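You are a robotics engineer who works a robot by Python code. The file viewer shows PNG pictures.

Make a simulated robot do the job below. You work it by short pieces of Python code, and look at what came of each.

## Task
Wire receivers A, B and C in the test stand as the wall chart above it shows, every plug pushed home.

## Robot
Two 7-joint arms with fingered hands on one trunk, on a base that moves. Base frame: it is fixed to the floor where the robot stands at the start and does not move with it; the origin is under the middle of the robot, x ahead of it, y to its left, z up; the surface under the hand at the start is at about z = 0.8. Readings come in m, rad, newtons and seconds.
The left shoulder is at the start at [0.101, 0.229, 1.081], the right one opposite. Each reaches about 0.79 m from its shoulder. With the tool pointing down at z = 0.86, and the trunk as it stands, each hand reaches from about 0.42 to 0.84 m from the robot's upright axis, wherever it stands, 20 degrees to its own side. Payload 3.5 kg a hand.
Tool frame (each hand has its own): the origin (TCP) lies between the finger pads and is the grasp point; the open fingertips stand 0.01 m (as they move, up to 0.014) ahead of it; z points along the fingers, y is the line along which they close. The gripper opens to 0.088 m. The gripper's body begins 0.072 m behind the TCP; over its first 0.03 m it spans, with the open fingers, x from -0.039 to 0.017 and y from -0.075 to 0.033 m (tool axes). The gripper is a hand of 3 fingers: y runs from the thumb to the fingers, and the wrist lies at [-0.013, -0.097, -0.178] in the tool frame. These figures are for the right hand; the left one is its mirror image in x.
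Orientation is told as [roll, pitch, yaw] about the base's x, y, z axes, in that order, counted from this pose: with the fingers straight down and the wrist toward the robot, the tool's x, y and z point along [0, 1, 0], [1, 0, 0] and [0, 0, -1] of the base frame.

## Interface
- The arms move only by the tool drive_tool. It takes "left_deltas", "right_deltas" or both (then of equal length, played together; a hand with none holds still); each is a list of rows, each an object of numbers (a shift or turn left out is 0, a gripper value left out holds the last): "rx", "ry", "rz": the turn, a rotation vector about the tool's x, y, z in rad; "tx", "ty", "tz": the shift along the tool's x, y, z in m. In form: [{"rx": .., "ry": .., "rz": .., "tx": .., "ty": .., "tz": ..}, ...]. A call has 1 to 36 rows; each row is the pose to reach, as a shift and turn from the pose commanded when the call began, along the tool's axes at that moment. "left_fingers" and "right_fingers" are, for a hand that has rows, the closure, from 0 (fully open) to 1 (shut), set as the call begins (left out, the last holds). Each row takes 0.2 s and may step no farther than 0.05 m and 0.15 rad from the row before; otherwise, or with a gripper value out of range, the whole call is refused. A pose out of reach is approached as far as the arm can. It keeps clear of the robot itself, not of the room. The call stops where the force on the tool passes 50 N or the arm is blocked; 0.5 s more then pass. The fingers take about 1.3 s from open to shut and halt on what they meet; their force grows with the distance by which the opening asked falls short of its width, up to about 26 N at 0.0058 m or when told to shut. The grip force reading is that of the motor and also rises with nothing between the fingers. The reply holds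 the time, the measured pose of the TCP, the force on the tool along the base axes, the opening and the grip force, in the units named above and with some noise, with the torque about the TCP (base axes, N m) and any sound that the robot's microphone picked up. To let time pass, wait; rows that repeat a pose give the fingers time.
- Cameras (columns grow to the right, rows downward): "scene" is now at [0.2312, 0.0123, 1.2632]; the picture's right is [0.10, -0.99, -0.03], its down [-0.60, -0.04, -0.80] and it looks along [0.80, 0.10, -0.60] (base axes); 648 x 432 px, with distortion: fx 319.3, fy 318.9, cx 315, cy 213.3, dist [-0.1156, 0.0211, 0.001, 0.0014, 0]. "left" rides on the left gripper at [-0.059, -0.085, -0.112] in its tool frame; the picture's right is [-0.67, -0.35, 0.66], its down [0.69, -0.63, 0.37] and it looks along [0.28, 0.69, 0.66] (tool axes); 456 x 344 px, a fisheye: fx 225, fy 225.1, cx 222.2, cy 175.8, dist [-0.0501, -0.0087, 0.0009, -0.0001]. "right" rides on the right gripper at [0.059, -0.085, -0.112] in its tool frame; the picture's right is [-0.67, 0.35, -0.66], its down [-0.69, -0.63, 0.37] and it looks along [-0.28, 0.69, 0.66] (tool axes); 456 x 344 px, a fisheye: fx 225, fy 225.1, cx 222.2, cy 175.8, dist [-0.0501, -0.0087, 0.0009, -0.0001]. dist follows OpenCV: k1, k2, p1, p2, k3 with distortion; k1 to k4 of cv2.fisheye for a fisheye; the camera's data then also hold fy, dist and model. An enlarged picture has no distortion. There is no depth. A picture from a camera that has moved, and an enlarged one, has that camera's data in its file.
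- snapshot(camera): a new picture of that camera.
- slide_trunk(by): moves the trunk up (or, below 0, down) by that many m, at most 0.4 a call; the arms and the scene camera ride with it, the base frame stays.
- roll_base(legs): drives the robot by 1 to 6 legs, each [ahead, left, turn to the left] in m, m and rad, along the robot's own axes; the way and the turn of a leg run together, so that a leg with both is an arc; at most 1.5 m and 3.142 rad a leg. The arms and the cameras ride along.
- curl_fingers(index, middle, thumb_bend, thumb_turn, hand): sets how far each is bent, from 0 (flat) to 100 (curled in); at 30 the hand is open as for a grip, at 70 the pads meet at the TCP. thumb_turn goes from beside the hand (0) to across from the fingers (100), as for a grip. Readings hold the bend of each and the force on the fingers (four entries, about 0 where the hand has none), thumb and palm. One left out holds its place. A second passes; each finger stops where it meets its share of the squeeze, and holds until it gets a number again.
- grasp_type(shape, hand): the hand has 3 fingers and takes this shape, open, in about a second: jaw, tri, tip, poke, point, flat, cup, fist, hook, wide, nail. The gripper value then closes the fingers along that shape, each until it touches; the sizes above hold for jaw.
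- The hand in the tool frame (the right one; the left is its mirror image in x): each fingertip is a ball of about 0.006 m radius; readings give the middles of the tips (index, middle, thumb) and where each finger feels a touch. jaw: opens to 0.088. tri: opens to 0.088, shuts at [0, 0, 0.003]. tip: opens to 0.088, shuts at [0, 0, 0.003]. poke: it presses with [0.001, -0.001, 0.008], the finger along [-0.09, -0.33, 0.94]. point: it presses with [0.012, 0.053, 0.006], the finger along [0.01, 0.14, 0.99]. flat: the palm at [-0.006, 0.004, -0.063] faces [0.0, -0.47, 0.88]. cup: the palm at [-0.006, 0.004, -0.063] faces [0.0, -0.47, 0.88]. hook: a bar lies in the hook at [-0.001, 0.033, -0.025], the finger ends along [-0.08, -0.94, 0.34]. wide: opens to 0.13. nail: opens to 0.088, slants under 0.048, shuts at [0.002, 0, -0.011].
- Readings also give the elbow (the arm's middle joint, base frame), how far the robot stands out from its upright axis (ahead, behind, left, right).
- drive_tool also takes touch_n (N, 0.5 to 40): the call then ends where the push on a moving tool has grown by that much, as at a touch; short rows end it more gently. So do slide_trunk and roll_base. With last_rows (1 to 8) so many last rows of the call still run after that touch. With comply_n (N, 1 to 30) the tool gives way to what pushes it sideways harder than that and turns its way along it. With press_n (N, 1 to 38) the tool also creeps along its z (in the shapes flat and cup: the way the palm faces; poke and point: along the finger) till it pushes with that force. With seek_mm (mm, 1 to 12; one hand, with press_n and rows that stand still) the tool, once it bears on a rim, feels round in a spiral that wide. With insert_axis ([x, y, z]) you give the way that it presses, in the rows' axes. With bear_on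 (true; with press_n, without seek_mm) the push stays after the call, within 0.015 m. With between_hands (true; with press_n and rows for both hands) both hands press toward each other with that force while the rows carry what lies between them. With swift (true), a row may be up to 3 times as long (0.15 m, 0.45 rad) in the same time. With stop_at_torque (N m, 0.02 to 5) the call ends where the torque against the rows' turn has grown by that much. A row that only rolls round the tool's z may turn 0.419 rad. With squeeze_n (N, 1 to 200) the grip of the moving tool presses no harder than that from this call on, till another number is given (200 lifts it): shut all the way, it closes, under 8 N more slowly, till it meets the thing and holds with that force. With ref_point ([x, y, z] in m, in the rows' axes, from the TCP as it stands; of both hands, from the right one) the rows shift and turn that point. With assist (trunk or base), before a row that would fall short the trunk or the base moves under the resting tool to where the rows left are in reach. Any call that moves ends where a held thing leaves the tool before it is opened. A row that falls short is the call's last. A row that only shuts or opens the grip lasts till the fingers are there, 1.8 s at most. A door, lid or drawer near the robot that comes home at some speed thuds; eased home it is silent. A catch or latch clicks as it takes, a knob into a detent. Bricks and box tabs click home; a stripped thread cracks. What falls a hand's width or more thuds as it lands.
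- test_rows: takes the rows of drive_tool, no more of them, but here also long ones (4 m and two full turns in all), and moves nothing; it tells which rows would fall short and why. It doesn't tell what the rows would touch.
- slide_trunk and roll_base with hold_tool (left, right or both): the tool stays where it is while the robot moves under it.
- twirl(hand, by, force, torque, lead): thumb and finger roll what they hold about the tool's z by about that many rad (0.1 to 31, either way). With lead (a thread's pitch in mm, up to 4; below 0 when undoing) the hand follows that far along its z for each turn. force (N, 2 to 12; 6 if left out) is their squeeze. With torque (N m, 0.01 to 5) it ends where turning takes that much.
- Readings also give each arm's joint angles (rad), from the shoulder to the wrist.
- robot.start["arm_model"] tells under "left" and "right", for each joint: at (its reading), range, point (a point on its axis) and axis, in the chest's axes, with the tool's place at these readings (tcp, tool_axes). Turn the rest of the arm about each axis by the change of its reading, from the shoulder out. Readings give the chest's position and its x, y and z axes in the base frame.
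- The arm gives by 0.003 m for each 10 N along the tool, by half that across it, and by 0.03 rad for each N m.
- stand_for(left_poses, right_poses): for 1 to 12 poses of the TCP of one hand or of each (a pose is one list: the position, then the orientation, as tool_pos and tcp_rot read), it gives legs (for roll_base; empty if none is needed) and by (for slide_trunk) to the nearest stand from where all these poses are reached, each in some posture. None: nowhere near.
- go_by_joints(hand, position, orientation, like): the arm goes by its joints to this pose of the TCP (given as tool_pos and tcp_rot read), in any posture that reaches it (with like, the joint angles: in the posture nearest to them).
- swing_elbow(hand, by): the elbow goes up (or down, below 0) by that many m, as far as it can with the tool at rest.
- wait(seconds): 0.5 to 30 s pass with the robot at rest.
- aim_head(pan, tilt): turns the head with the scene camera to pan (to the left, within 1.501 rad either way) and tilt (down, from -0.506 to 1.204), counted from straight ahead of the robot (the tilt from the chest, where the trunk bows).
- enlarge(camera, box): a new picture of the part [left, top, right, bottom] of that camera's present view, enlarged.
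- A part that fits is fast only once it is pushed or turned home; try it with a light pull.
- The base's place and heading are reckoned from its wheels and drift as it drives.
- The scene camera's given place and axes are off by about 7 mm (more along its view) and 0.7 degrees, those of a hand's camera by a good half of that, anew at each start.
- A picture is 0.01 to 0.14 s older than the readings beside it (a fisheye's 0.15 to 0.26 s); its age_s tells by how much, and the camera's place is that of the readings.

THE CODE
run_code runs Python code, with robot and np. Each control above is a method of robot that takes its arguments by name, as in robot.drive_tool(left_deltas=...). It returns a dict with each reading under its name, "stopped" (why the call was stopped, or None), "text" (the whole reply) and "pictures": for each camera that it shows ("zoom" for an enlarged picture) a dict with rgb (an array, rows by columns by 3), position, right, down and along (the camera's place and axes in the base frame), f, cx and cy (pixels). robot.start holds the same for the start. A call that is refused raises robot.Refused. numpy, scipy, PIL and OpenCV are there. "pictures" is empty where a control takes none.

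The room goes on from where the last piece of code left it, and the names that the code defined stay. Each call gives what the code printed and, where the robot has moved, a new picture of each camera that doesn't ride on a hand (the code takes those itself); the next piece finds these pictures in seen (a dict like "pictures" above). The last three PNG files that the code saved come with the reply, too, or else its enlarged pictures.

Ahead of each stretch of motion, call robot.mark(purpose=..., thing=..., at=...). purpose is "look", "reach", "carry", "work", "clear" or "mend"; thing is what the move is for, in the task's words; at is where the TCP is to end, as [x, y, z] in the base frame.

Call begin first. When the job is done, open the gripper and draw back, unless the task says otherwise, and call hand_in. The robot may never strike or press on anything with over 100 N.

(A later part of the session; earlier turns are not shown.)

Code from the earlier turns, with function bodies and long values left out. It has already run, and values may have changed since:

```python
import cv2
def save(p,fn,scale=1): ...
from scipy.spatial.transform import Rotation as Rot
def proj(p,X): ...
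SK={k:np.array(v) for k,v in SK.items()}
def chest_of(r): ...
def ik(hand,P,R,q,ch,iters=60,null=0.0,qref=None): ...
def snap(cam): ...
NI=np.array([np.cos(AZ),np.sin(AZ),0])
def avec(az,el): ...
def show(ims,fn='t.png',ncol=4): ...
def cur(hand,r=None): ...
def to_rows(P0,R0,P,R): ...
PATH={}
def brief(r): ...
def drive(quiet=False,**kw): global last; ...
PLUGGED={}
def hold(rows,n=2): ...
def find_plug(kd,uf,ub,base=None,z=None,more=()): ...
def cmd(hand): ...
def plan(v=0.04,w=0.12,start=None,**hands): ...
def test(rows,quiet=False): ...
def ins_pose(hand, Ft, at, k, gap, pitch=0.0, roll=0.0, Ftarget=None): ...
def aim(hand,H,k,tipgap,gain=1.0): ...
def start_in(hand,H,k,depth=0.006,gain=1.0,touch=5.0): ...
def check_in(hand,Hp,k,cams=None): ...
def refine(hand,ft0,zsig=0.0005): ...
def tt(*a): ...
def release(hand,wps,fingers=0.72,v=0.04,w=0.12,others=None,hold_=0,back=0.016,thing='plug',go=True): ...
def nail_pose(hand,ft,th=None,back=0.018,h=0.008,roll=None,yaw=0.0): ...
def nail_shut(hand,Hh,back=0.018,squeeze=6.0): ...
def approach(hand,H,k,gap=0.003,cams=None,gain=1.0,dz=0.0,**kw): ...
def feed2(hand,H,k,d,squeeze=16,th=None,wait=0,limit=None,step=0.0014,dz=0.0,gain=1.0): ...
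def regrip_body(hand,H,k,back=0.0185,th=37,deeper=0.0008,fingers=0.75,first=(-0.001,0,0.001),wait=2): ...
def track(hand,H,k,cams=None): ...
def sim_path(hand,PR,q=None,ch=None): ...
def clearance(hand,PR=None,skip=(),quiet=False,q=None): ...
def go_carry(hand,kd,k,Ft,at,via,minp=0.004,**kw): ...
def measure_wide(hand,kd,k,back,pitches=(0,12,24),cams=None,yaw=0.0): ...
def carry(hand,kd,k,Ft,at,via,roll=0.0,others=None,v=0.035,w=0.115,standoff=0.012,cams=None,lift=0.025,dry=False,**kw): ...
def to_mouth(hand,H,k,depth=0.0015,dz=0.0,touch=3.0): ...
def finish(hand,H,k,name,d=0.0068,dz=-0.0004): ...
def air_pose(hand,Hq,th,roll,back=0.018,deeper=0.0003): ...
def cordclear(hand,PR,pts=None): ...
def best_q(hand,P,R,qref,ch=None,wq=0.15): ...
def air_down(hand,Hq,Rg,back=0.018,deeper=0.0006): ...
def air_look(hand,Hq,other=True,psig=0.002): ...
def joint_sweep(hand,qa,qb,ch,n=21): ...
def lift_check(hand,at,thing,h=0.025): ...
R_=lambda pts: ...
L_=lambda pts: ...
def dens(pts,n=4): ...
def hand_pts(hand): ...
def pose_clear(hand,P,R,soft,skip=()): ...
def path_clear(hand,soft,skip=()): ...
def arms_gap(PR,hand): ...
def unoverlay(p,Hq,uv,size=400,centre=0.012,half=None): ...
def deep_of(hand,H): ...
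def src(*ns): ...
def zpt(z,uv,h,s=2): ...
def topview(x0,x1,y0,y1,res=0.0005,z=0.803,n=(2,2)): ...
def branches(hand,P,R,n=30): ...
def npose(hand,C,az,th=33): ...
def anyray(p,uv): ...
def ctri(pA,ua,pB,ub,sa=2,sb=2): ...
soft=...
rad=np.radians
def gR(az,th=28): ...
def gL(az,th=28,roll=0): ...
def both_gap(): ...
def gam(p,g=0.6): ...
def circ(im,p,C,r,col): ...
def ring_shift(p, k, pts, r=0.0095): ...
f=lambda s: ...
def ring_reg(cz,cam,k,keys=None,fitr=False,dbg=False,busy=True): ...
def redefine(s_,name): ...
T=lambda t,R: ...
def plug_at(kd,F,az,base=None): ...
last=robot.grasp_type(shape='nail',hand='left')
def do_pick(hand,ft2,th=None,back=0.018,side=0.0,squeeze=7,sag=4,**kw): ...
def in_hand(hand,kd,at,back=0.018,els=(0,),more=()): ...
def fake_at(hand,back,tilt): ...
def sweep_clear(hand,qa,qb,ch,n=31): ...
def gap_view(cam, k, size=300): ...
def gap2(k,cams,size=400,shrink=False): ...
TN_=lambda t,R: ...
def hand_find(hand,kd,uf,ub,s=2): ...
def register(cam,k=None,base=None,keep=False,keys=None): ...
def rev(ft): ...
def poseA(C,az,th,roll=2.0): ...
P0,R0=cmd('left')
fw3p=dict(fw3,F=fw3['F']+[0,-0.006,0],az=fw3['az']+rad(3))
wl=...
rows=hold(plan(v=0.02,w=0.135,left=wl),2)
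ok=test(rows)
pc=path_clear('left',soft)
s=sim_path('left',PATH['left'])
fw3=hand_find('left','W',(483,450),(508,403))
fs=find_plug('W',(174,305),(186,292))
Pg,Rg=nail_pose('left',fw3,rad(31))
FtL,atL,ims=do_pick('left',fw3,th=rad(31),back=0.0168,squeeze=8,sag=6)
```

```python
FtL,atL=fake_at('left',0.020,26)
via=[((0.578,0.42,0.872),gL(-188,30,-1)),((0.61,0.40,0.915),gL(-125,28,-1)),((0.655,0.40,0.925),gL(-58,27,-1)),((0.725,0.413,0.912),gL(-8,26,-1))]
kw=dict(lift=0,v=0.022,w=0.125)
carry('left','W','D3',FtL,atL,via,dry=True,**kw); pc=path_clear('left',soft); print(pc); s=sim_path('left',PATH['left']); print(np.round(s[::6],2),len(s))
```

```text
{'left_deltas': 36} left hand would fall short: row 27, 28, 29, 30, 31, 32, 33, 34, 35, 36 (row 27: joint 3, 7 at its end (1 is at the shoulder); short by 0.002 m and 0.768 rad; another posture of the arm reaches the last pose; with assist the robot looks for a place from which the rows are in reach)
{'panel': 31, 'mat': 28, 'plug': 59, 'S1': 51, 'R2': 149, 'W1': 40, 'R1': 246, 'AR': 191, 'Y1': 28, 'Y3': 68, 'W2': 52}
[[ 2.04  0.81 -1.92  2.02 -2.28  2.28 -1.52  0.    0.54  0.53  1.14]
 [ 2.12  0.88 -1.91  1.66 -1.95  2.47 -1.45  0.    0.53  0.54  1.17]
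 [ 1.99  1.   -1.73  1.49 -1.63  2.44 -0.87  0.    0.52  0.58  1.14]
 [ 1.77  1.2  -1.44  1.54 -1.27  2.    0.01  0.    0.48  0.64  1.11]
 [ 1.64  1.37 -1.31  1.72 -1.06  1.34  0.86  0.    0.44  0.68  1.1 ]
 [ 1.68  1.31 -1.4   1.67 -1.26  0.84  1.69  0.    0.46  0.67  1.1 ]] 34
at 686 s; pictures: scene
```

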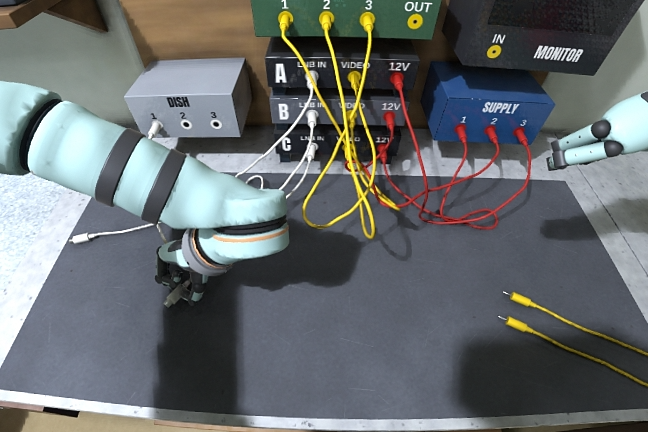

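```python
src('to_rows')
to_rows0=to_rows
def to_rows(P0,R0,P,R):
    rows=to_rows0(P0,R0,P,R); prev=np.zeros(3)
    for r in rows:
        v=np.array([r.get('rx',0),r.get('ry',0),r.get('rz',0)]); n=np.linalg.norm(v)
        if n>1e-6:
            w=v*(1-2*np.pi/n)
            if np.linalg.norm(w-prev)<np.linalg.norm(v-prev): v=w; r.update(rx=float(v[0]),ry=float(v[1]),rz=float(v[2]))
        prev=v
    return rows
carry('left','W','D3',FtL,atL,via,dry=True,**kw)
```

```text
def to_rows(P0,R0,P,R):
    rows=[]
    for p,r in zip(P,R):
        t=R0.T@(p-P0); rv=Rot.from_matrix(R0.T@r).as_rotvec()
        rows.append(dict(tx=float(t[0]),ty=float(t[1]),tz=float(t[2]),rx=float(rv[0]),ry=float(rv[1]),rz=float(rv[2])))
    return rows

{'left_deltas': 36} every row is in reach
at 686 s; pictures: scene
```

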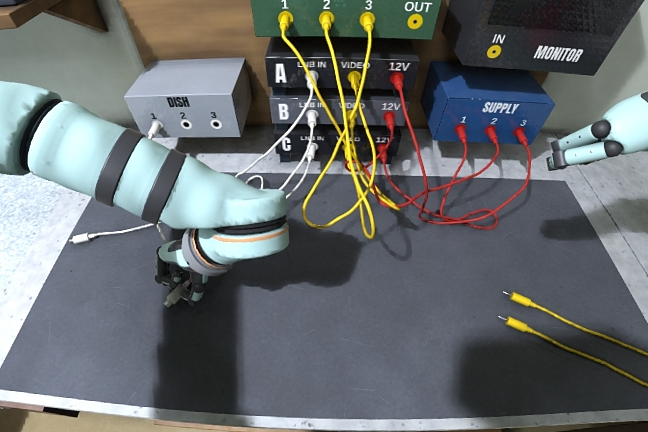

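```python
CAMSEL=['left','scene']; H=go_carry('left','W','D3',FtL,atL,via,**kw)
```

```text
{'left_deltas': 36} every row is in reach
left clear {'table': (0.032, 0, 8), 'panel': (0.033, 33, 8), 'plug': (0.062, 8, (5, 'S1'))} ik err 0.0 q end [ 1.67  1.19 -1.4   1.46 -1.25  0.88  1.61]
t=693.6 stopped=None
 L P[0.806, 0.4227, 0.8928] rot[0.454, 0.002, -1.523] F[0.0, -0.8, -0.4] w=0.0086 g=4.1 q[1.46, 1.14, -1.04, 1.47, -1.55, 1.08, 1.66] el[0.48, 0.65, 1.05]
 R P[0.6383, -0.019, 1.0293] rot[-0.449, 0.001, 1.921] F[-0.1, -0.8, 0.2] w=0.0220 g=0.0 q[0.98, 1.42, -0.09, 1.99, 2.65, -1.72, -0.6] el[0.43, -0.3, 1.04]
 left_mean force: [-0.21, 0.15, 0.17] | left_touch: [[-0.0018, 0.0048, -0.0106], -, [-0.0013, -0.0096, -0.0112]] | right_mean force: [-0.5, -0.17, -0.1] | left joints allow a turn about the tool's z of: [4.363, -0.698]
[[-0.0032, 0.009, -0.0103], [0.0068, -0.0018, -0.0471], [-0.0017, -0.0137, -0.0119]] [3.7, 0.0, 0.0, 0.0, 3.6, 0.0]
shoulder [-23.1    1.04   6.01] tip [-14.45   0.77   8.47] yaw,pitch [-1.8 15.9] [31, 30] 0.98 sd [0.11 0.06 0.08] [0.2 0.2]
  back 18.7 depth angles [-7.0, 9.0]
at 694 s; pictures: scene, t.png
```

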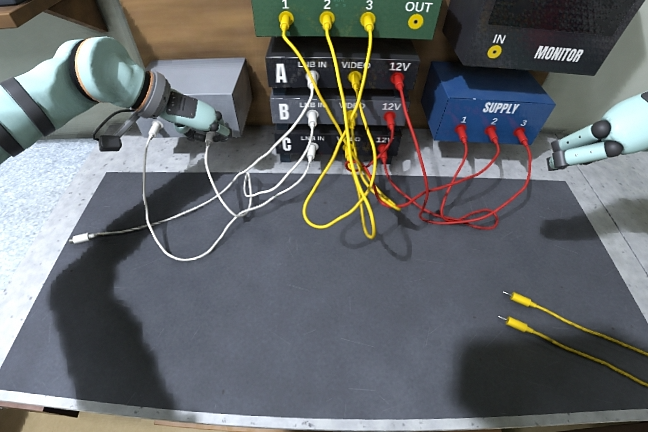

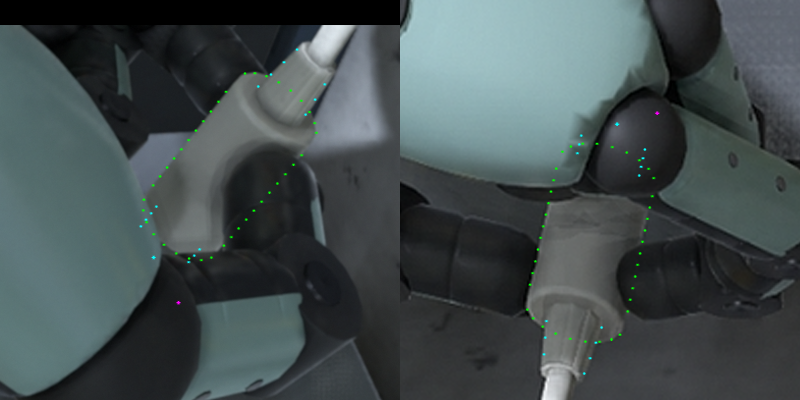

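```python
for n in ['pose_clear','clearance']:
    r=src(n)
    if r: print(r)
for g in (0,0.4,0.6,0.8,1.0):
    P,R,Hp=aim('left',H,'D3',0.003,g)
    print(g,np.round(P,4),'tilt',np.degrees(np.arcsin(R[:,2]@NI)).round(1))
    try: print(pose_clear('left',P+NI*0.008,R))
    except Exception as e: print(e)
```

```text
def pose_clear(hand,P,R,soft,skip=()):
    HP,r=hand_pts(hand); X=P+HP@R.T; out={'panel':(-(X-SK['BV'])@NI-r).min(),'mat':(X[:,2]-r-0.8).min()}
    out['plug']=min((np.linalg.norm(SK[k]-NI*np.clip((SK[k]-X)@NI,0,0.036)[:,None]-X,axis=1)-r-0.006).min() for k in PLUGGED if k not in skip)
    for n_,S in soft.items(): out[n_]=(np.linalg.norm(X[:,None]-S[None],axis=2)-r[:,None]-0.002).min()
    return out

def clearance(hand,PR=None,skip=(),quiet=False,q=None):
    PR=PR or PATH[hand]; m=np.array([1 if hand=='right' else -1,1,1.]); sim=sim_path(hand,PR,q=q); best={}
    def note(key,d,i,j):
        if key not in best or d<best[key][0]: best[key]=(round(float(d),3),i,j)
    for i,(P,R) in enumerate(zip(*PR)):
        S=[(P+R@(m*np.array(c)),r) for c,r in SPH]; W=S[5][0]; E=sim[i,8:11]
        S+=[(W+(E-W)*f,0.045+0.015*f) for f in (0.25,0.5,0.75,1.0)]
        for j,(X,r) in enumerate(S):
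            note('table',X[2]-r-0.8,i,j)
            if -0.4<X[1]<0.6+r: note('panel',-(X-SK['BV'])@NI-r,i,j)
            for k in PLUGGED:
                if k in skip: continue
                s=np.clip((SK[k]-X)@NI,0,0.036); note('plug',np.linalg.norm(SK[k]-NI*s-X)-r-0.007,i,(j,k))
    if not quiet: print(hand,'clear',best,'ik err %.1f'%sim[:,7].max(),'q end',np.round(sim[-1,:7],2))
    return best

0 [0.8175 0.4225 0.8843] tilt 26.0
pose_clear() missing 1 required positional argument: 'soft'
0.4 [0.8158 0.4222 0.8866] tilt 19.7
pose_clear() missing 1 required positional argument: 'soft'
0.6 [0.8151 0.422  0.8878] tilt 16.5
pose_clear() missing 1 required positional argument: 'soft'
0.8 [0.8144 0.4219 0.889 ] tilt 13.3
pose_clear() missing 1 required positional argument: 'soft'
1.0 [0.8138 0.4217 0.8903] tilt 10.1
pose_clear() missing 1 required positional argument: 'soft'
at 694 s; pictures: none, as the robot has not moved
```

```python
for g in (0,0.4,0.6,0.8,1.0):
    P,R,Hp=aim('left',H,'D3',0.003,g)
    P=P+NI*0.008
    HP,r=hand_pts('left'); X=P+HP@R.T
    d=-(X-SK['D3'])@NI-r
    i=np.argsort(d)[:3]
    print(g,np.round(P,4),'tilt',np.degrees(np.arcsin(R[:,2]@NI)).round(1),[(round(d[j]*1e3,1),round(X[j,2],3),np.round(HP[j],3).tolist()) for j in i])
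print(SK['D3'],SK['BV'],(SK['D3']-SK['BV'])@NI)
z=robot.enlarge(camera='scene',box=[110,40,290,160]); save(z['pictures']['zoom']['rgb'],'z.png') if False else None
```

```text
0 [0.8255 0.423  0.8843] tilt 26.0 [(np.float64(10.9), np.float64(0.913), [0.009, 0.014, -0.028]), (np.float64(11.5), np.float64(0.916), [0.01, 0.022, -0.031]), (np.float64(11.7), np.float64(0.921), [0.011, 0.039, -0.036])]
0.4 [0.8238 0.4226 0.8866] tilt 19.7 [(np.float64(8.8), np.float64(0.924), [0.011, 0.039, -0.036]), (np.float64(9.1), np.float64(0.916), [0.009, 0.014, -0.028]), (np.float64(9.4), np.float64(0.919), [0.01, 0.022, -0.031])]
0.6 [0.8231 0.4225 0.8878] tilt 16.5 [(np.float64(4.3), np.float64(1.062), [0.013, -0.097, -0.178]), (np.float64(4.3), np.float64(1.062), [0.013, -0.097, -0.178]), (np.float64(4.3), np.float64(1.062), [0.013, -0.097, -0.178])]
0.8 [0.8224 0.4223 0.889 ] tilt 13.3 [(np.float64(-4.2), np.float64(1.066), [0.013, -0.097, -0.178]), (np.float64(-4.2), np.float64(1.066), [0.013, -0.097, -0.178]), (np.float64(-4.2), np.float64(1.066), [0.013, -0.097, -0.178])]
1.0 [0.8218 0.4221 0.8903] tilt 10.1 [(np.float64(-12.8), np.float64(1.068), [0.013, -0.097, -0.178]), (np.float64(-12.8), np.float64(1.068), [0.013, -0.097, -0.178]), (np.float64(-12.8), np.float64(1.068), [0.013, -0.097, -0.178])]
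[0.84   0.4243 0.9007] [0.8534 0.1898 0.9203] -0.0009092971144054553
at 694 s; pictures: 6154_zoom.png
```

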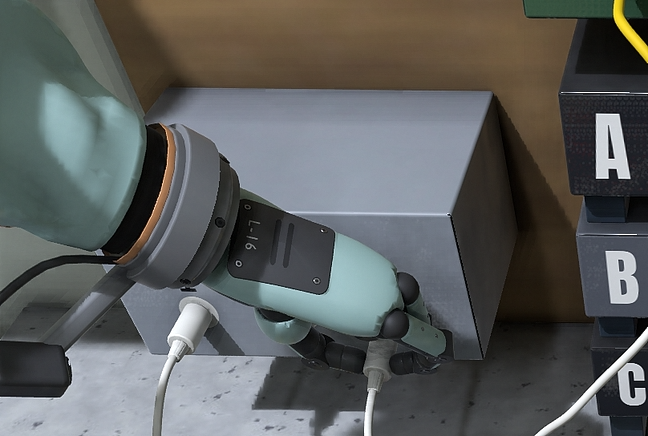

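```python
H=approach('left',H,'D3',gap=0.003,gain=0.8)
show(H['ims'])
```

```text
approach err [ 2.1 -1.   0.5] None [ 1.57  1.01 -1.11  1.2  -1.49  1.33  1.56] [3.7, 0.0, 0.0, 0.0, 3.6, 0.0]
shoulder [-10.92  -0.57  -0.57] tip [-1.94 -0.58  0.07] yaw,pitch [-0.1  4.1] [40, 33] 0.99 sd [0.11 0.04 0.06] [0.2 0.2]
  back 17.6 depth angles [-4.0, 9.0]
at 695 s; pictures: scene, t.png
```

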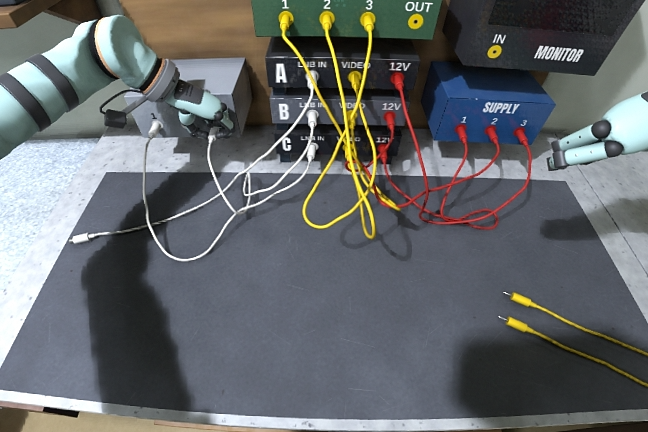

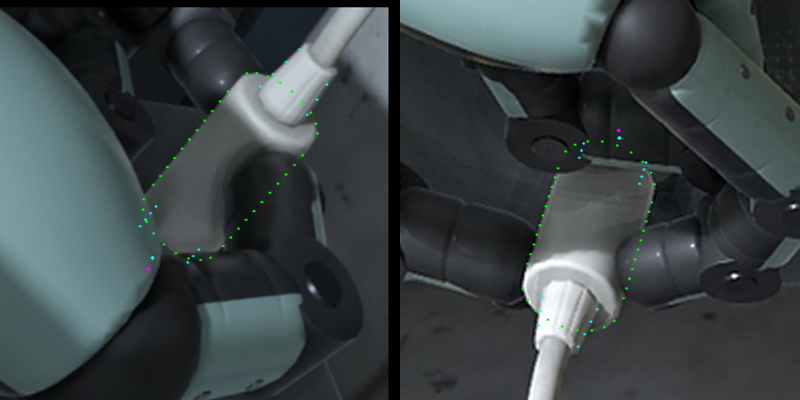

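```python
Hp=start_in('left',H,'D3',depth=0.005)
H=check_in('left',Hp,'D3'); show(H['ims'])
```

```text
start_in moved [ 4.4 -0.7  0.9] wanted [6.9 0.6 1.8] None F [-1.5 -1.  -0.4] [6.1, 0.0, 0.0, 0.1, 6.2, 0.0] None
shoulder [-6.91 -0.1  -0.59] tip [ 2.08  0.21 -0.34] yaw,pitch [2.  1.6] [38, 31] 0.99 sd [0.1  0.04 0.06] [0.2 0.2]
at 698 s; pictures: scene, t.png
```

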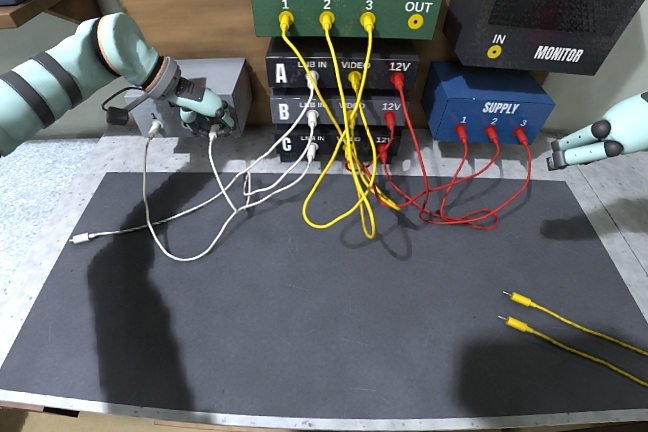

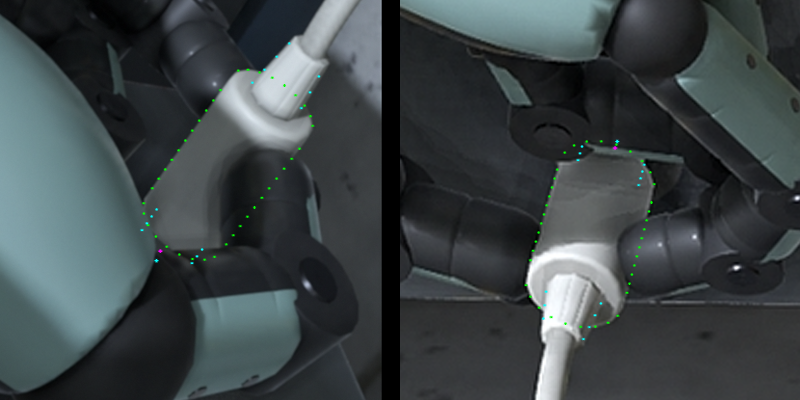

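```python
H=feed2('left',H,'D3',0.0055,squeeze=17,th=24,wait=1,dz=-0.0005); show(H['ims'])
```

```text
feed: lat [0.7 1.1] moved [ 2.4 -0.9  0. ] None F [-8.8 -2.6 -2.5] [18.5, 0.0, 0.0, 0.0, 15.8, 0.0]  None
shoulder [-4.65 -0.53 -0.17] tip [4.32 0.1  0.  ] yaw,pitch [4.  1.1] [33, 29] 0.98 sd [0.13 0.05 0.07] [0.2 0.2]
  pinch 17.6 behind shoulder; depth angles [13.0, 23.0]
at 699 s; pictures: scene, t.png
```

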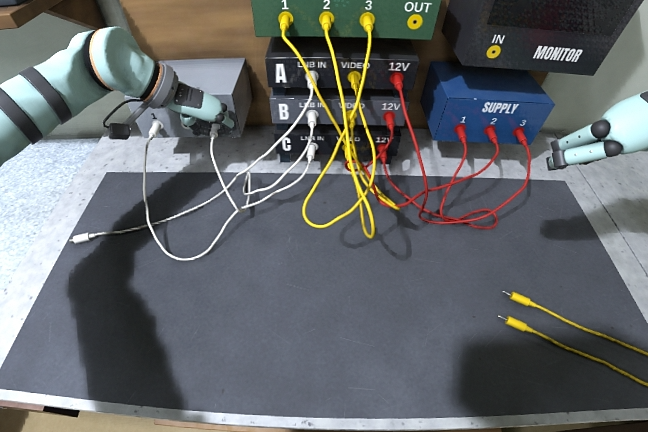

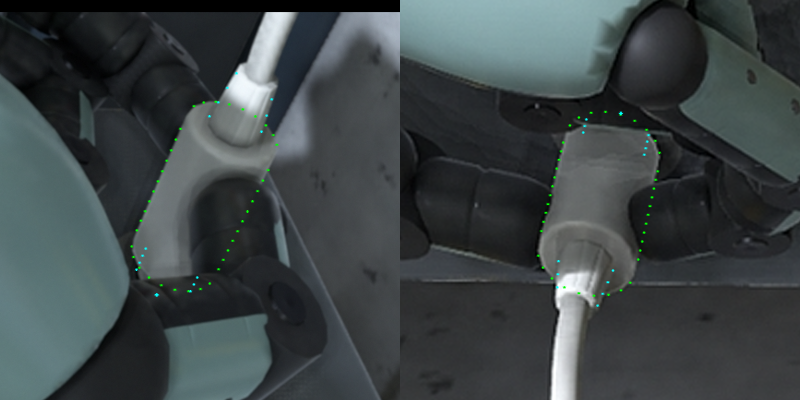

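```python
H=finish('left',H,'D3','W3b',d=0.008,dz=-0.001); print(PLUGGED.get('D3'))
```

```text
feed: lat [1.8 0.5] moved [ 6.7  0.6 -0.8] None F [-17.5  -3.3  -3.4] [24.9, 0.0, 0.1, 0.0, 22.3, 0.1] SNAP snap
shoulder [-0.08 -0.03 -0.05] tip [8.92 0.3  0.05] yaw,pitch [2.1 0.6] [35, 32] 0.97 sd [0.12 0.05 0.06] [0.2 0.2]
  pinch 15.6 behind shoulder; depth angles [29.0, 17.0]
pull: pre 4.2 cmd 8.1 moved [-1.   0.5 -0.3] F [ 0.8  0.9 -2.8] [22.4, 0.1, 0.1, 0.0, 22.4, 0.0] None
shoulder [-0.09 -0.1  -0.01] tip [8.91 0.17 0.05] yaw,pitch [1.7 0.3] [38, 32] 0.97 sd [0.13 0.05 0.05] [0.2 0.2]
  pinch 15.8 behind shoulder; depth angles [18.0, 27.0]
W3b
at 702 s; pictures: scene, t.png
```

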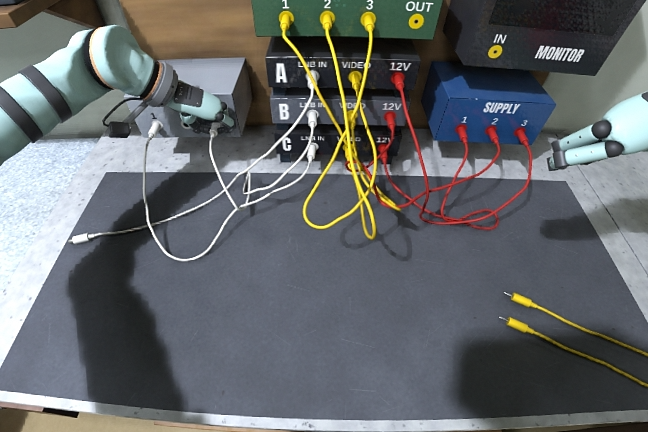

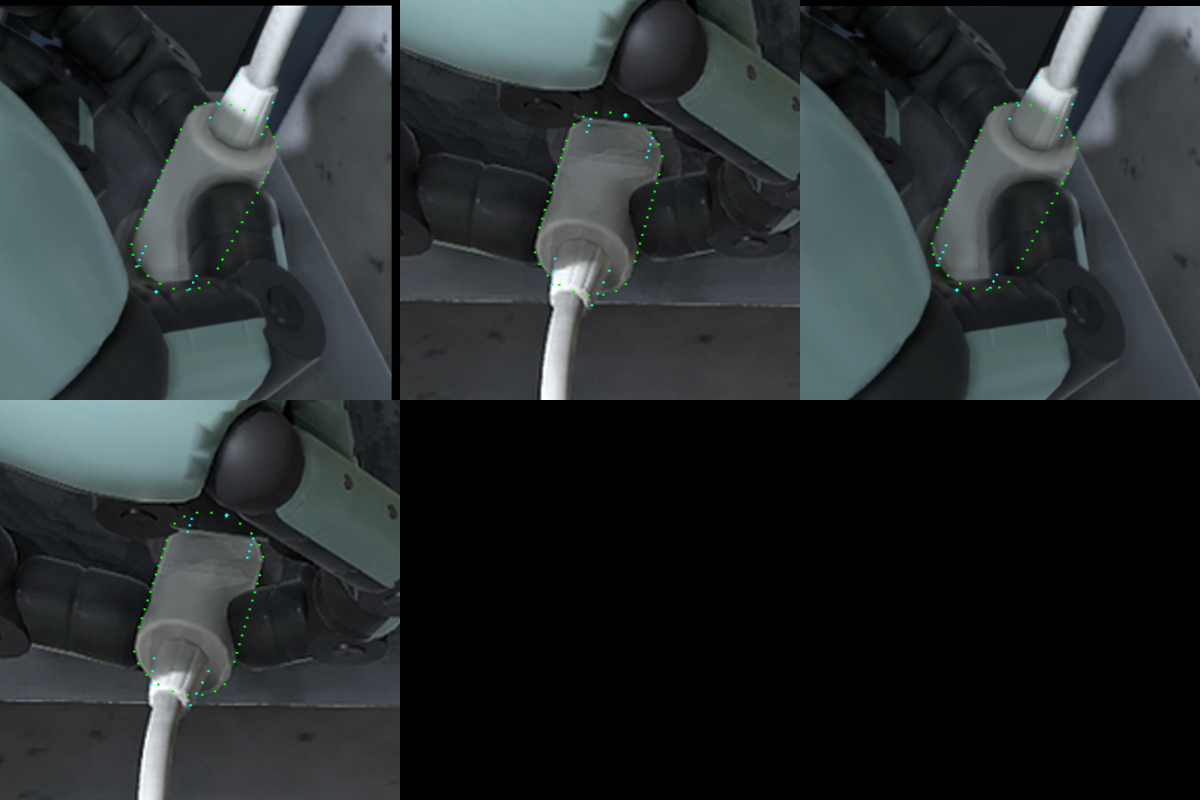

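```python
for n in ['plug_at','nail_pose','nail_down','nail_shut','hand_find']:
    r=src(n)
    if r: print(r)
fW1=plug_at('W',(0.637,0.656),109); print(fW1['F'],np.degrees(fW1['az']))
topview(0.54,0.82,0.2,0.72,res=0.0006,n=(2,3)); show([fW1['im']])
```

```text
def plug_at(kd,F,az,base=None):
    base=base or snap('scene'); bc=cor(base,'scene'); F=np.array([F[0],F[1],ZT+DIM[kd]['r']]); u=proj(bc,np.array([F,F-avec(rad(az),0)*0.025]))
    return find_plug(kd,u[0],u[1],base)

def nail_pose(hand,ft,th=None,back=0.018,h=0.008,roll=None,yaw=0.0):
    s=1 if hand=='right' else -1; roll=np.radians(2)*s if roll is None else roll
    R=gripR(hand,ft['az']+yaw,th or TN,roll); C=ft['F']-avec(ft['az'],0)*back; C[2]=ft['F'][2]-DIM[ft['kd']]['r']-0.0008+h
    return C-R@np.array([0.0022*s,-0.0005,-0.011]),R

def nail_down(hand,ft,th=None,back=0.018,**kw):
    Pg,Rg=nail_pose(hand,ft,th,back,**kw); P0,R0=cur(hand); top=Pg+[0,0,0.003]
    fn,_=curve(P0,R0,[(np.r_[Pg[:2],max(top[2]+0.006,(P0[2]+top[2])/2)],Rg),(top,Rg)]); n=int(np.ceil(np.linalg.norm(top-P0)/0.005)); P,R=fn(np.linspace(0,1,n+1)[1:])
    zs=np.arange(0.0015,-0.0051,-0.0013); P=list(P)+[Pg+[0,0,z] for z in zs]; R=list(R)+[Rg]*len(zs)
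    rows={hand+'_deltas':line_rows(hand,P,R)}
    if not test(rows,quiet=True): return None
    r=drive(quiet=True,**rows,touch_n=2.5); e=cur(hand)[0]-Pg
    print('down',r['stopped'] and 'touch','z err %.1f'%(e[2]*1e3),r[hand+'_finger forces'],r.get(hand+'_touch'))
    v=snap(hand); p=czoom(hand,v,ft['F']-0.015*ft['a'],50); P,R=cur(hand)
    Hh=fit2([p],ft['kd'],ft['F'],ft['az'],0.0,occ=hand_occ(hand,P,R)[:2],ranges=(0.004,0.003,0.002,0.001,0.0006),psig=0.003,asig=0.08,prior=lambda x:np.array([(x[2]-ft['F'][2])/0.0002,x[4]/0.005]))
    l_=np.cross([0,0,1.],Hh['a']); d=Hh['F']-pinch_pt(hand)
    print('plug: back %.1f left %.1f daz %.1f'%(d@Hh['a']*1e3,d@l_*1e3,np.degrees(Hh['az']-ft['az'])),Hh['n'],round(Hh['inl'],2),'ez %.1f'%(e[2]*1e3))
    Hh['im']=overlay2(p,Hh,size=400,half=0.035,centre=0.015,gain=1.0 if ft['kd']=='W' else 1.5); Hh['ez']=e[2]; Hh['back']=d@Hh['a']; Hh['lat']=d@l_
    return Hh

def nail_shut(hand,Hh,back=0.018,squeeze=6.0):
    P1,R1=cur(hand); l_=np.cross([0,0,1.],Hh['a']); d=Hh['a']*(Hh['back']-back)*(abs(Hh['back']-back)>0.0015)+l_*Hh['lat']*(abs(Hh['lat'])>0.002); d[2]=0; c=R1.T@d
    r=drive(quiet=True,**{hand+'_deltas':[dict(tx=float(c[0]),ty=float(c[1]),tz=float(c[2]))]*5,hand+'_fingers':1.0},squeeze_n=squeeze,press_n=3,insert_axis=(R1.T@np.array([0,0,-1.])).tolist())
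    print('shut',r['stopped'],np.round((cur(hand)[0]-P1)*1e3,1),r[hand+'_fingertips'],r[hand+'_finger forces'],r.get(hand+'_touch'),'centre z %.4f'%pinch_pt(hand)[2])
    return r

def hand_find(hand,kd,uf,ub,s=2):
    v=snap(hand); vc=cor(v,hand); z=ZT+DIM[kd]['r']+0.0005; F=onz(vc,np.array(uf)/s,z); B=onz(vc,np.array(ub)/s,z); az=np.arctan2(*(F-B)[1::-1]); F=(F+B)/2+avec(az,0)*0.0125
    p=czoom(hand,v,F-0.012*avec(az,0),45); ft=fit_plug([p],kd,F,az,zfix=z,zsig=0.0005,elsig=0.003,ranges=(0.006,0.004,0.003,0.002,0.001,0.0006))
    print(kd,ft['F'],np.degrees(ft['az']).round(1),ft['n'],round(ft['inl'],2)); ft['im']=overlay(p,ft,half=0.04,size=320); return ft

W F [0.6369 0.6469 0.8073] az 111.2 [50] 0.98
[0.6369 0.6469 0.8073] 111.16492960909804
at 702 s; pictures: top.png, t.png
```

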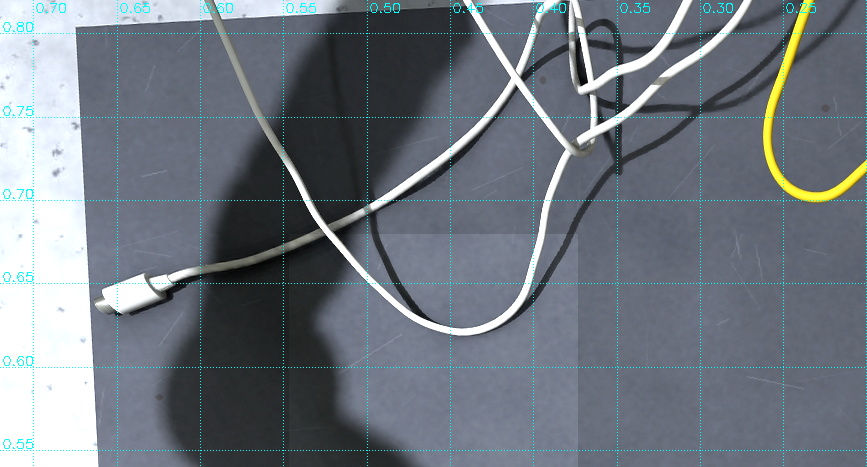

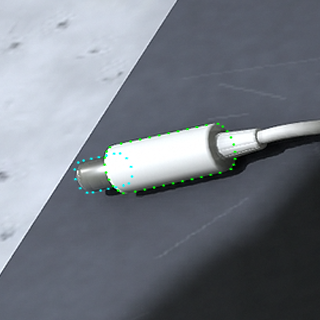

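```python
fW1['F']=fW1['F']+avec(fW1['az'],0)*0.002
Pg1,Rg1=nail_pose('left',fW1,rad(33)); Pe1=Pg1+[0,0,0.035]
ch=chest_of(last); print(branches('left',Pe1,Rg1))
qb,Eb=best_q('left',Pe1,Rg1,np.array([1.39,1.52,-1.51,2.11,1.15,-1.76,1.82])); print(np.round(qb,2),Eb)
qnow=np.array(last['left_joint angles']); Rc=cmd('left')[1]
for Pw,az in [((0.74,0.45,0.98),10),((0.70,0.48,0.98),20),((0.66,0.52,0.97),30),((0.64,0.56,0.95),30)]:
    Rw=gL(az,26)
    qa,e,Jp=ik('left',np.array(Pw),Rw,qnow,ch,60,null=0.002)
    s=joint_sweep('left',qa,qb,ch)
    print(Pw,np.round(qa,2),'e',round(e,4),'minz',s[:,4].min().round(3),'panel',s[:,5].max().round(3),'y',s[:,6].min().round(2),s[:,7].max().round(2),sweep_clear('left',qa,qb,ch))
    print(np.round(s[::4,1:4],3).tolist())
# D2 insertion branches
Ft_,at_=fake_at('left',0.018,24); Pi_,Ri_=ins_pose('left',Ft_,at_,'D2',0.0,roll=0.0); print(Pi_,branches('left',Pi_,Ri_))
```

```text
{'+n': (0.09, [2.27, 1.38, -2.47, 2.13, -2.77, 1.5, -2.03], [0.42, 0.66, 1.19]), '-p': (0.39, [0.75, 1.31, -0.53, 2.12, 1.29, -2.24, 1.69], [0.36, 0.71, 0.98])}
[ 1.52  1.55 -1.53  2.15  1.3  -1.85  1.85] [0.3888 0.7093 1.0982]
(0.74, 0.45, 0.98) [ 1.53  1.42 -0.98  1.78 -1.56  1.12  1.94] e 0.0 minz 0.839 panel -0.015 y 0.36 0.71 {'panel': 12, 'mat': 35, 'plug': 26, 'S1': 73, 'R2': 265, 'W1': 44, 'R1': 363, 'AR': 239, 'Y1': 157, 'Y3': 117, 'W2': 24}
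[[0.74, 0.45, 0.98], [0.75, 0.382, 1.012], [0.784, 0.391, 1.035], [0.808, 0.467, 0.993], [0.762, 0.565, 0.901], [0.641, 0.64, 0.834]]
(0.7, 0.48, 0.98) [ 1.47  1.61 -0.96  1.99 -1.62  1.03  2.21] e 0.0 minz 0.839 panel -0.033 y 0.38 0.71 {'panel': 30, 'mat': 35, 'plug': 38, 'S1': 103, 'R2': 277, 'W1': 47, 'R1': 379, 'AR': 265, 'Y1': 166, 'Y3': 140, 'W2': 35}
[[0.7, 0.48, 0.98], [0.712, 0.402, 1.009], [0.753, 0.405, 1.036], [0.788, 0.478, 0.998], [0.752, 0.571, 0.904], [0.641, 0.64, 0.834]]
(0.66, 0.52, 0.97) [ 0.78  1.65 -0.22  2.12 -1.83  1.15  2.37] e 0.0002 minz 0.839 panel -0.046 y 0.39 0.73 {'panel': 43, 'mat': 35, 'plug': 39, 'S1': 126, 'R2': 285, 'W1': 44, 'R1': 391, 'AR': 284, 'Y1': 172, 'Y3': 159, 'W2': 34}
[[0.66, 0.52, 0.97], [0.673, 0.42, 0.999], [0.718, 0.404, 1.037], [0.769, 0.469, 1.004], [0.749, 0.562, 0.905], [0.641, 0.64, 0.834]]
(0.64, 0.56, 0.95) [ 0.14  1.76  0.27  2.09 -1.63  0.96  2.25] e 0.0 minz 0.839 panel -0.053 y 0.46 0.74 {'panel': 50, 'mat': 35, 'plug': 51, 'S1': 187, 'R2': 339, 'W1': 43, 'R1': 438, 'AR': 344, 'Y1': 218, 'Y3': 225, 'W2': 44}
[[0.64, 0.56, 0.95], [0.676, 0.481, 0.984], [0.727, 0.48, 1.014], [0.763, 0.531, 0.974], [0.734, 0.59, 0.886], [0.641, 0.64, 0.834]]
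[0.8258 0.4761 0.8915] {'+n': (1.2, [1.58, 1.16, -1.25, 1.23, -1.27, 1.12, 1.36], [0.48, 0.65, 1.07]), '-p': (0.94, [1.18, 0.75, -0.18, 1.21, 1.92, -1.81, -0.8], [0.5, 0.6, 0.95]), '-n': (0.12, [2.2, 1.02, -2.44, 1.22, -2.75, -0.87, -1.89], [0.5, 0.58, 1.18]), '+p': (0.41, [2.07, 0.08, 2.15, 1.23, 1.37, 2.04, -0.12], [0.56, 0.37, 1.1])}
at 702 s; pictures: scene
```

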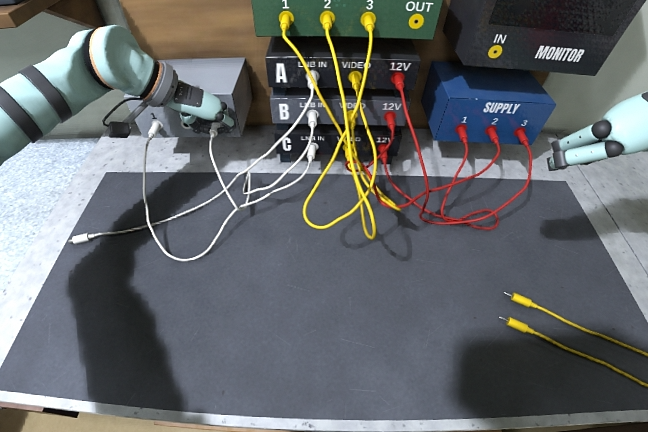

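```python
wps=[(np.array((0.775,0.432,0.95)),gL(5,26)),(np.array((0.665,0.52,0.98)),gL(22,26))]
rows=release('left',wps,v=0.04)
print(path_clear('left',soft,skip=('D3',))); clearance('left',skip=('D3',))
if test(rows):
    robot.mark(purpose='clear',thing='white plug in DISH 3',at=[0.665,0.52,0.98])
    r=drive(**rows,left_fingers=0.72)
    qa=np.array(last['left_joint angles']); ch=chest_of(last)
    for qref in ([1.39,1.52,-1.51,2.11,1.15,-1.76,1.82],[0.9,1.35,-0.75,2.12,1.29,-2.1,1.7]):
        qb,Eb=best_q('left',Pe1,Rg1,np.array(qref)); s=joint_sweep('left',qa,qb,ch)
        print(np.round(qb,2),'minz',s[:,4].min().round(3),'panel',s[:,5].max().round(3),sweep_clear('left',qa,qb,ch))
    ims=[]
    for k in ('D3','CL','BL','AL'):
        try: ims+=gap2(k,['left','scene'],size=300)
        except Exception as e: print(k,e)
    show(ims,ncol=4)
```

```text
{'panel': 13, 'mat': 105, 'plug': 60, 'S1': 123, 'R2': 271, 'W1': 60, 'R1': 348, 'AR': 250, 'Y1': 170, 'Y3': 168, 'W2': 65}
left clear {'table': (0.109, 0, 8), 'panel': (0.016, 0, 7), 'plug': (0.065, 0, (8, 'D1'))} ik err 0.0 q end [ 1.34  1.81 -0.9   2.07 -1.46  0.94  2.13]
{'left_deltas': 10} every row is in reach
t=704.7 stopped=None
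 L P[0.6653, 0.522, 0.9787] rot[0.457, -0.002, -1.188] F[-1.0, 0.5, -0.2] w=0.0252 g=0.0 q[1.34, 1.82, -0.89, 2.08, -1.45, 0.94, 2.13] el[0.31, 0.72, 1.14]
 R P[0.6376, -0.0196, 1.0293] rot[-0.449, 0.001, 1.921] F[0.0, 0.3, -0.9] w=0.0220 g=0.1 q[0.98, 1.42, -0.1, 1.98, 2.64, -1.72, -0.6] el[0.43, -0.3, 1.05]
 left joints allow a turn about the tool's z of: [4.363, -0.349]
[ 1.43  1.54 -1.41  2.15  1.31 -1.89  1.84] minz 0.839 panel -0.044 {'panel': 41, 'mat': 35, 'plug': 58, 'S1': 151, 'R2': 320, 'W1': 50, 'R1': 424, 'AR': 315, 'Y1': 207, 'Y3': 190, 'W2': 53}
[ 0.89  1.41 -0.74  2.13  1.32 -2.14  1.75] minz 0.839 panel -0.04 {'panel': 37, 'mat': 35, 'plug': 73, 'S1': 147, 'R2': 320, 'W1': 54, 'R1': 424, 'AR': 313, 'Y1': 207, 'Y3': 185, 'W2': 65}
D3 [-0.3  0.1 -0. ] yaw 2.2 pitch -0.1 inl 0.94 | [-0.5  0.1 -0.1] yaw 2.1 pitch -0.3 inl 0.98
CL [-1.4  0.5 -0. ] yaw -6.0 pitch 2.9 inl 0.87 | [ 2.   0.3 -0.2] yaw -5.7 pitch 1.7 inl 0.73
BL [-0.5 -0.  -0.1] yaw 1.2 pitch -0.3 inl 0.93 | [-0.7 -0.  -0.2] yaw 1.2 pitch -0.6 inl 0.94
AL [-0.6 -0.1  0. ] yaw 1.7 pitch 1.1 inl 0.84 | [-0.9 -0.  -0. ] yaw 1.7 pitch 0.9 inl 0.91
at 705 s; pictures: scene, t.png
```

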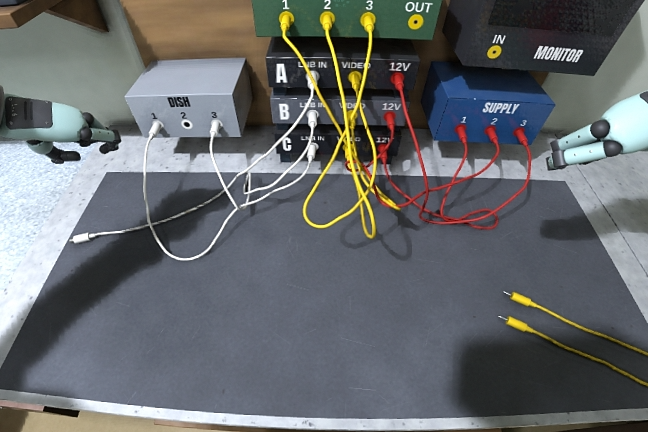

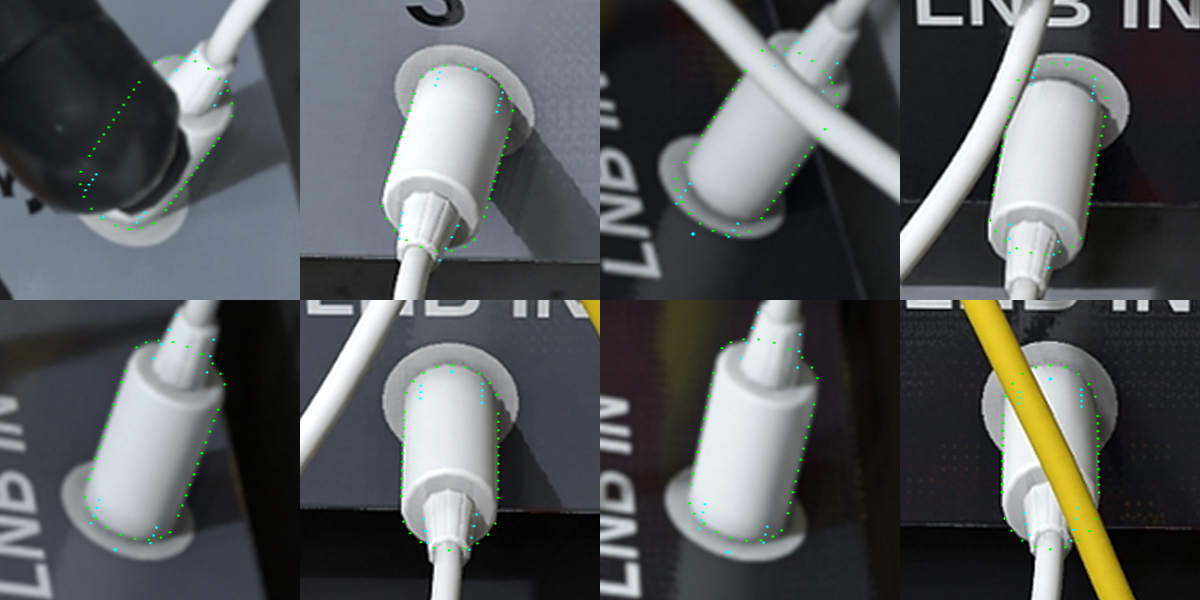

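```python
ims=[]
for cam in ('left','scene'):
    for k in ('CL','BL'):
        cz=ring_reg(register(cam,k),cam,k,keys=[k]); b=cz(SK[k],raw=True); L=np.linalg.norm(SK[k]-np.array(b['position']))
        p=cz(SK[k]-NI*0.012,max(0.03*b['f']/L,40 if cam=='scene' else 28))
        u=proj(p,np.array([SK[k]-NI*0.012]))[0]; h=int(0.026*p['f']/L); im=p['rgb']
        x0,y0=int(u[0]-h),int(u[1]-h); 
        M=np.float32([[500/(2*h),0,-x0*500/(2*h)],[0,500/(2*h),-y0*500/(2*h)]])
        ims.append(cv2.warpAffine(np.ascontiguousarray(im).astype(np.uint8),M,(500,500),flags=cv2.INTER_CUBIC))
show(ims,ncol=2)
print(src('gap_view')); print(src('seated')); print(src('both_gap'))
```

```text
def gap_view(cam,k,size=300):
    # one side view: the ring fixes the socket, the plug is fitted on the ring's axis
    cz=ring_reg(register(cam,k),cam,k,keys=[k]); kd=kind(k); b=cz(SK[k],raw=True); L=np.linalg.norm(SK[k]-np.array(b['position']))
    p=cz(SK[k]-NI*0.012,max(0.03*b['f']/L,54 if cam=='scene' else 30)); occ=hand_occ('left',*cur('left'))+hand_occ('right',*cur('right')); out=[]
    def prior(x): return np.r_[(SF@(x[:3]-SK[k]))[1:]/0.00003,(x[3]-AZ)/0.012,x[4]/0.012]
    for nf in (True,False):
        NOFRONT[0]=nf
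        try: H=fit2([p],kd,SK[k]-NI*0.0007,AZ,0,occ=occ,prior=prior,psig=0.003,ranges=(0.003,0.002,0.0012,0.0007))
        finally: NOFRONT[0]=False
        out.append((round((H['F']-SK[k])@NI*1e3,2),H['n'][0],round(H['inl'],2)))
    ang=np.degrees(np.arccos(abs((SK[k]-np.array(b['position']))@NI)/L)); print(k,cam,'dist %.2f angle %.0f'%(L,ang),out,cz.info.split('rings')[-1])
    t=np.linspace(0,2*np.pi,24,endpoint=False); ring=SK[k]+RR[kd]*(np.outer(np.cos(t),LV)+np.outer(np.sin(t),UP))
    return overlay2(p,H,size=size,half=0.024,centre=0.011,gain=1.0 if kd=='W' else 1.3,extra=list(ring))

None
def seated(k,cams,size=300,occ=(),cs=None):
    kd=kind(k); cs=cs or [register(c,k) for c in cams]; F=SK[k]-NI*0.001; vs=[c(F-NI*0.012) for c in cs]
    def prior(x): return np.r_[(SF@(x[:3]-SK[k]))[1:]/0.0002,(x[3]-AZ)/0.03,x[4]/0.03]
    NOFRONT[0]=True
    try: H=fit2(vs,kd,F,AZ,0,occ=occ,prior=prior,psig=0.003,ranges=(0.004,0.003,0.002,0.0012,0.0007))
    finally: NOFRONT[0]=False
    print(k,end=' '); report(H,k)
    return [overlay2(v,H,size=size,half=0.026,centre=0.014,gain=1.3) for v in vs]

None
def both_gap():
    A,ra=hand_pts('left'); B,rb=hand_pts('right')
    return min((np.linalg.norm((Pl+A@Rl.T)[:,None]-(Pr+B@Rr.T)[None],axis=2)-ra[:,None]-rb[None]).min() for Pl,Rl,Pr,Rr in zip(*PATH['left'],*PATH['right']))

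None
at 705 s; pictures: t.png
```

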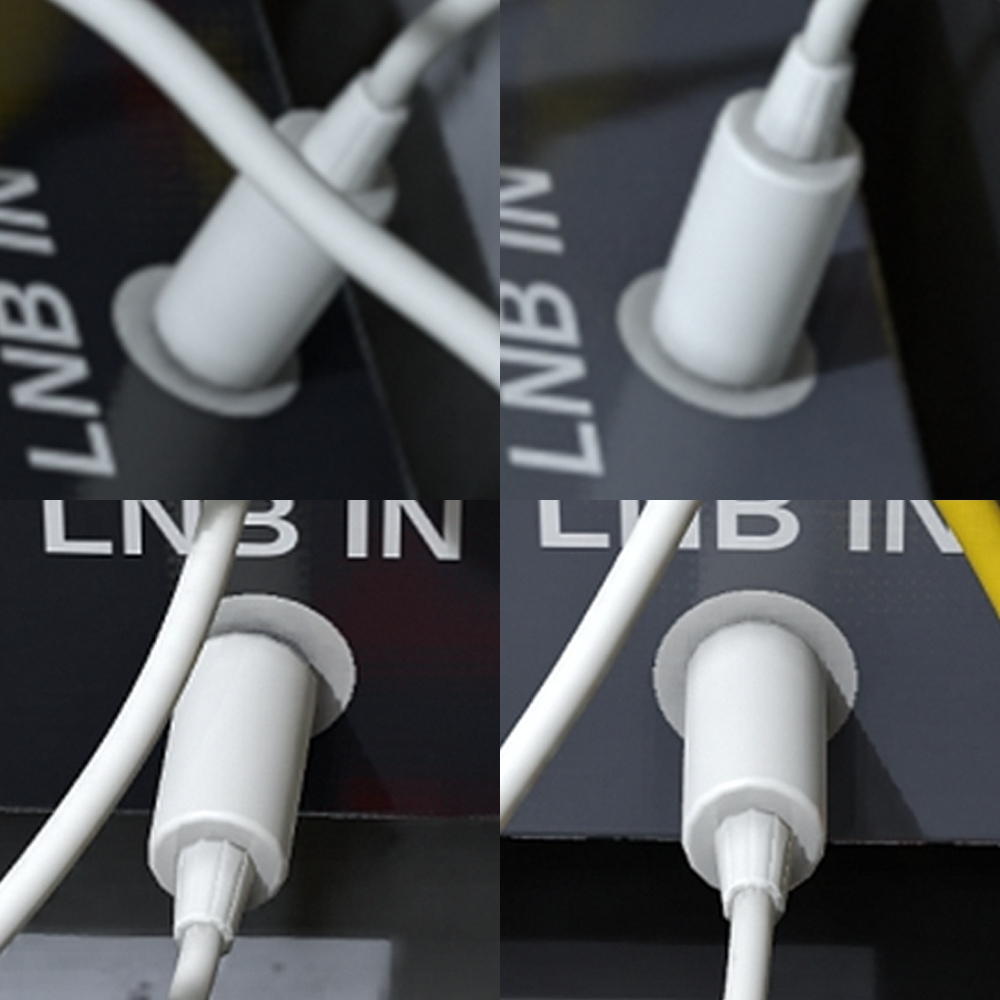

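```python
def rpy_of(R):
    R0=np.array([[0,1,0],[1,0,0],[0,0,-1.]]).T
    return Rot.from_matrix(R@R0.T).as_euler('xyz').tolist()
Pc,Rc=cur('left'); print(rpy_of(Rc),last['left_tcp_rot'] if 'left_tcp_rot' in last else [k for k in last])
assert np.allclose(rpy_of(Rc),last['left_tcp_rot'],atol=0.01)
import inspect
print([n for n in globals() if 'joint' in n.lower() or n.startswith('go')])
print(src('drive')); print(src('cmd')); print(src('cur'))
```

```text
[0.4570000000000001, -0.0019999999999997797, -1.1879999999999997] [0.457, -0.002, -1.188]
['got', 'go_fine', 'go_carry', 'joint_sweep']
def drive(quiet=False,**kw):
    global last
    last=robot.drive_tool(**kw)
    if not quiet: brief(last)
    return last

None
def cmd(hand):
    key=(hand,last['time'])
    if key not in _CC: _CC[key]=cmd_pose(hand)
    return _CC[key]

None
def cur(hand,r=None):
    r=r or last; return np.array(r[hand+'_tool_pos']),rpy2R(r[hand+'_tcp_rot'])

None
at 705 s; pictures: none, as the robot has not moved
```

```python
robot.mark(purpose='reach',thing='white plug for DISH 2',at=Pg1.tolist())
last=robot.go_by_joints(hand='left',position=Pe1.tolist(),orientation=rpy_of(Rg1),like=[1.43,1.54,-1.41,2.15,1.31,-1.89,1.84]); brief(last)
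ft2,ims=refine('left',fW1,0.0004); show(ims)
```

```text
t=707.8 stopped=None
 L P[0.6412, 0.6391, 0.8347] rot[0.575, -0.031, 0.371] F[0.2, -0.8, -0.2] w=0.0252 g=0.1 q[1.4, 1.56, -1.38, 2.16, 1.32, -1.91, 1.84] el[0.38, 0.72, 1.09]
 R P[0.6377, -0.0197, 1.0293] rot[-0.449, 0.001, 1.921] F[-0.2, 0.2, 0.5] w=0.0220 g=0.2 q[0.98, 1.42, -0.1, 1.98, 2.65, -1.72, -0.6] el[0.43, -0.3, 1.05]
hand cam: dF [ 1.6 -2.5  0.4] daz 0.3 [49] 1.0
at 708 s; pictures: scene, t.png
```

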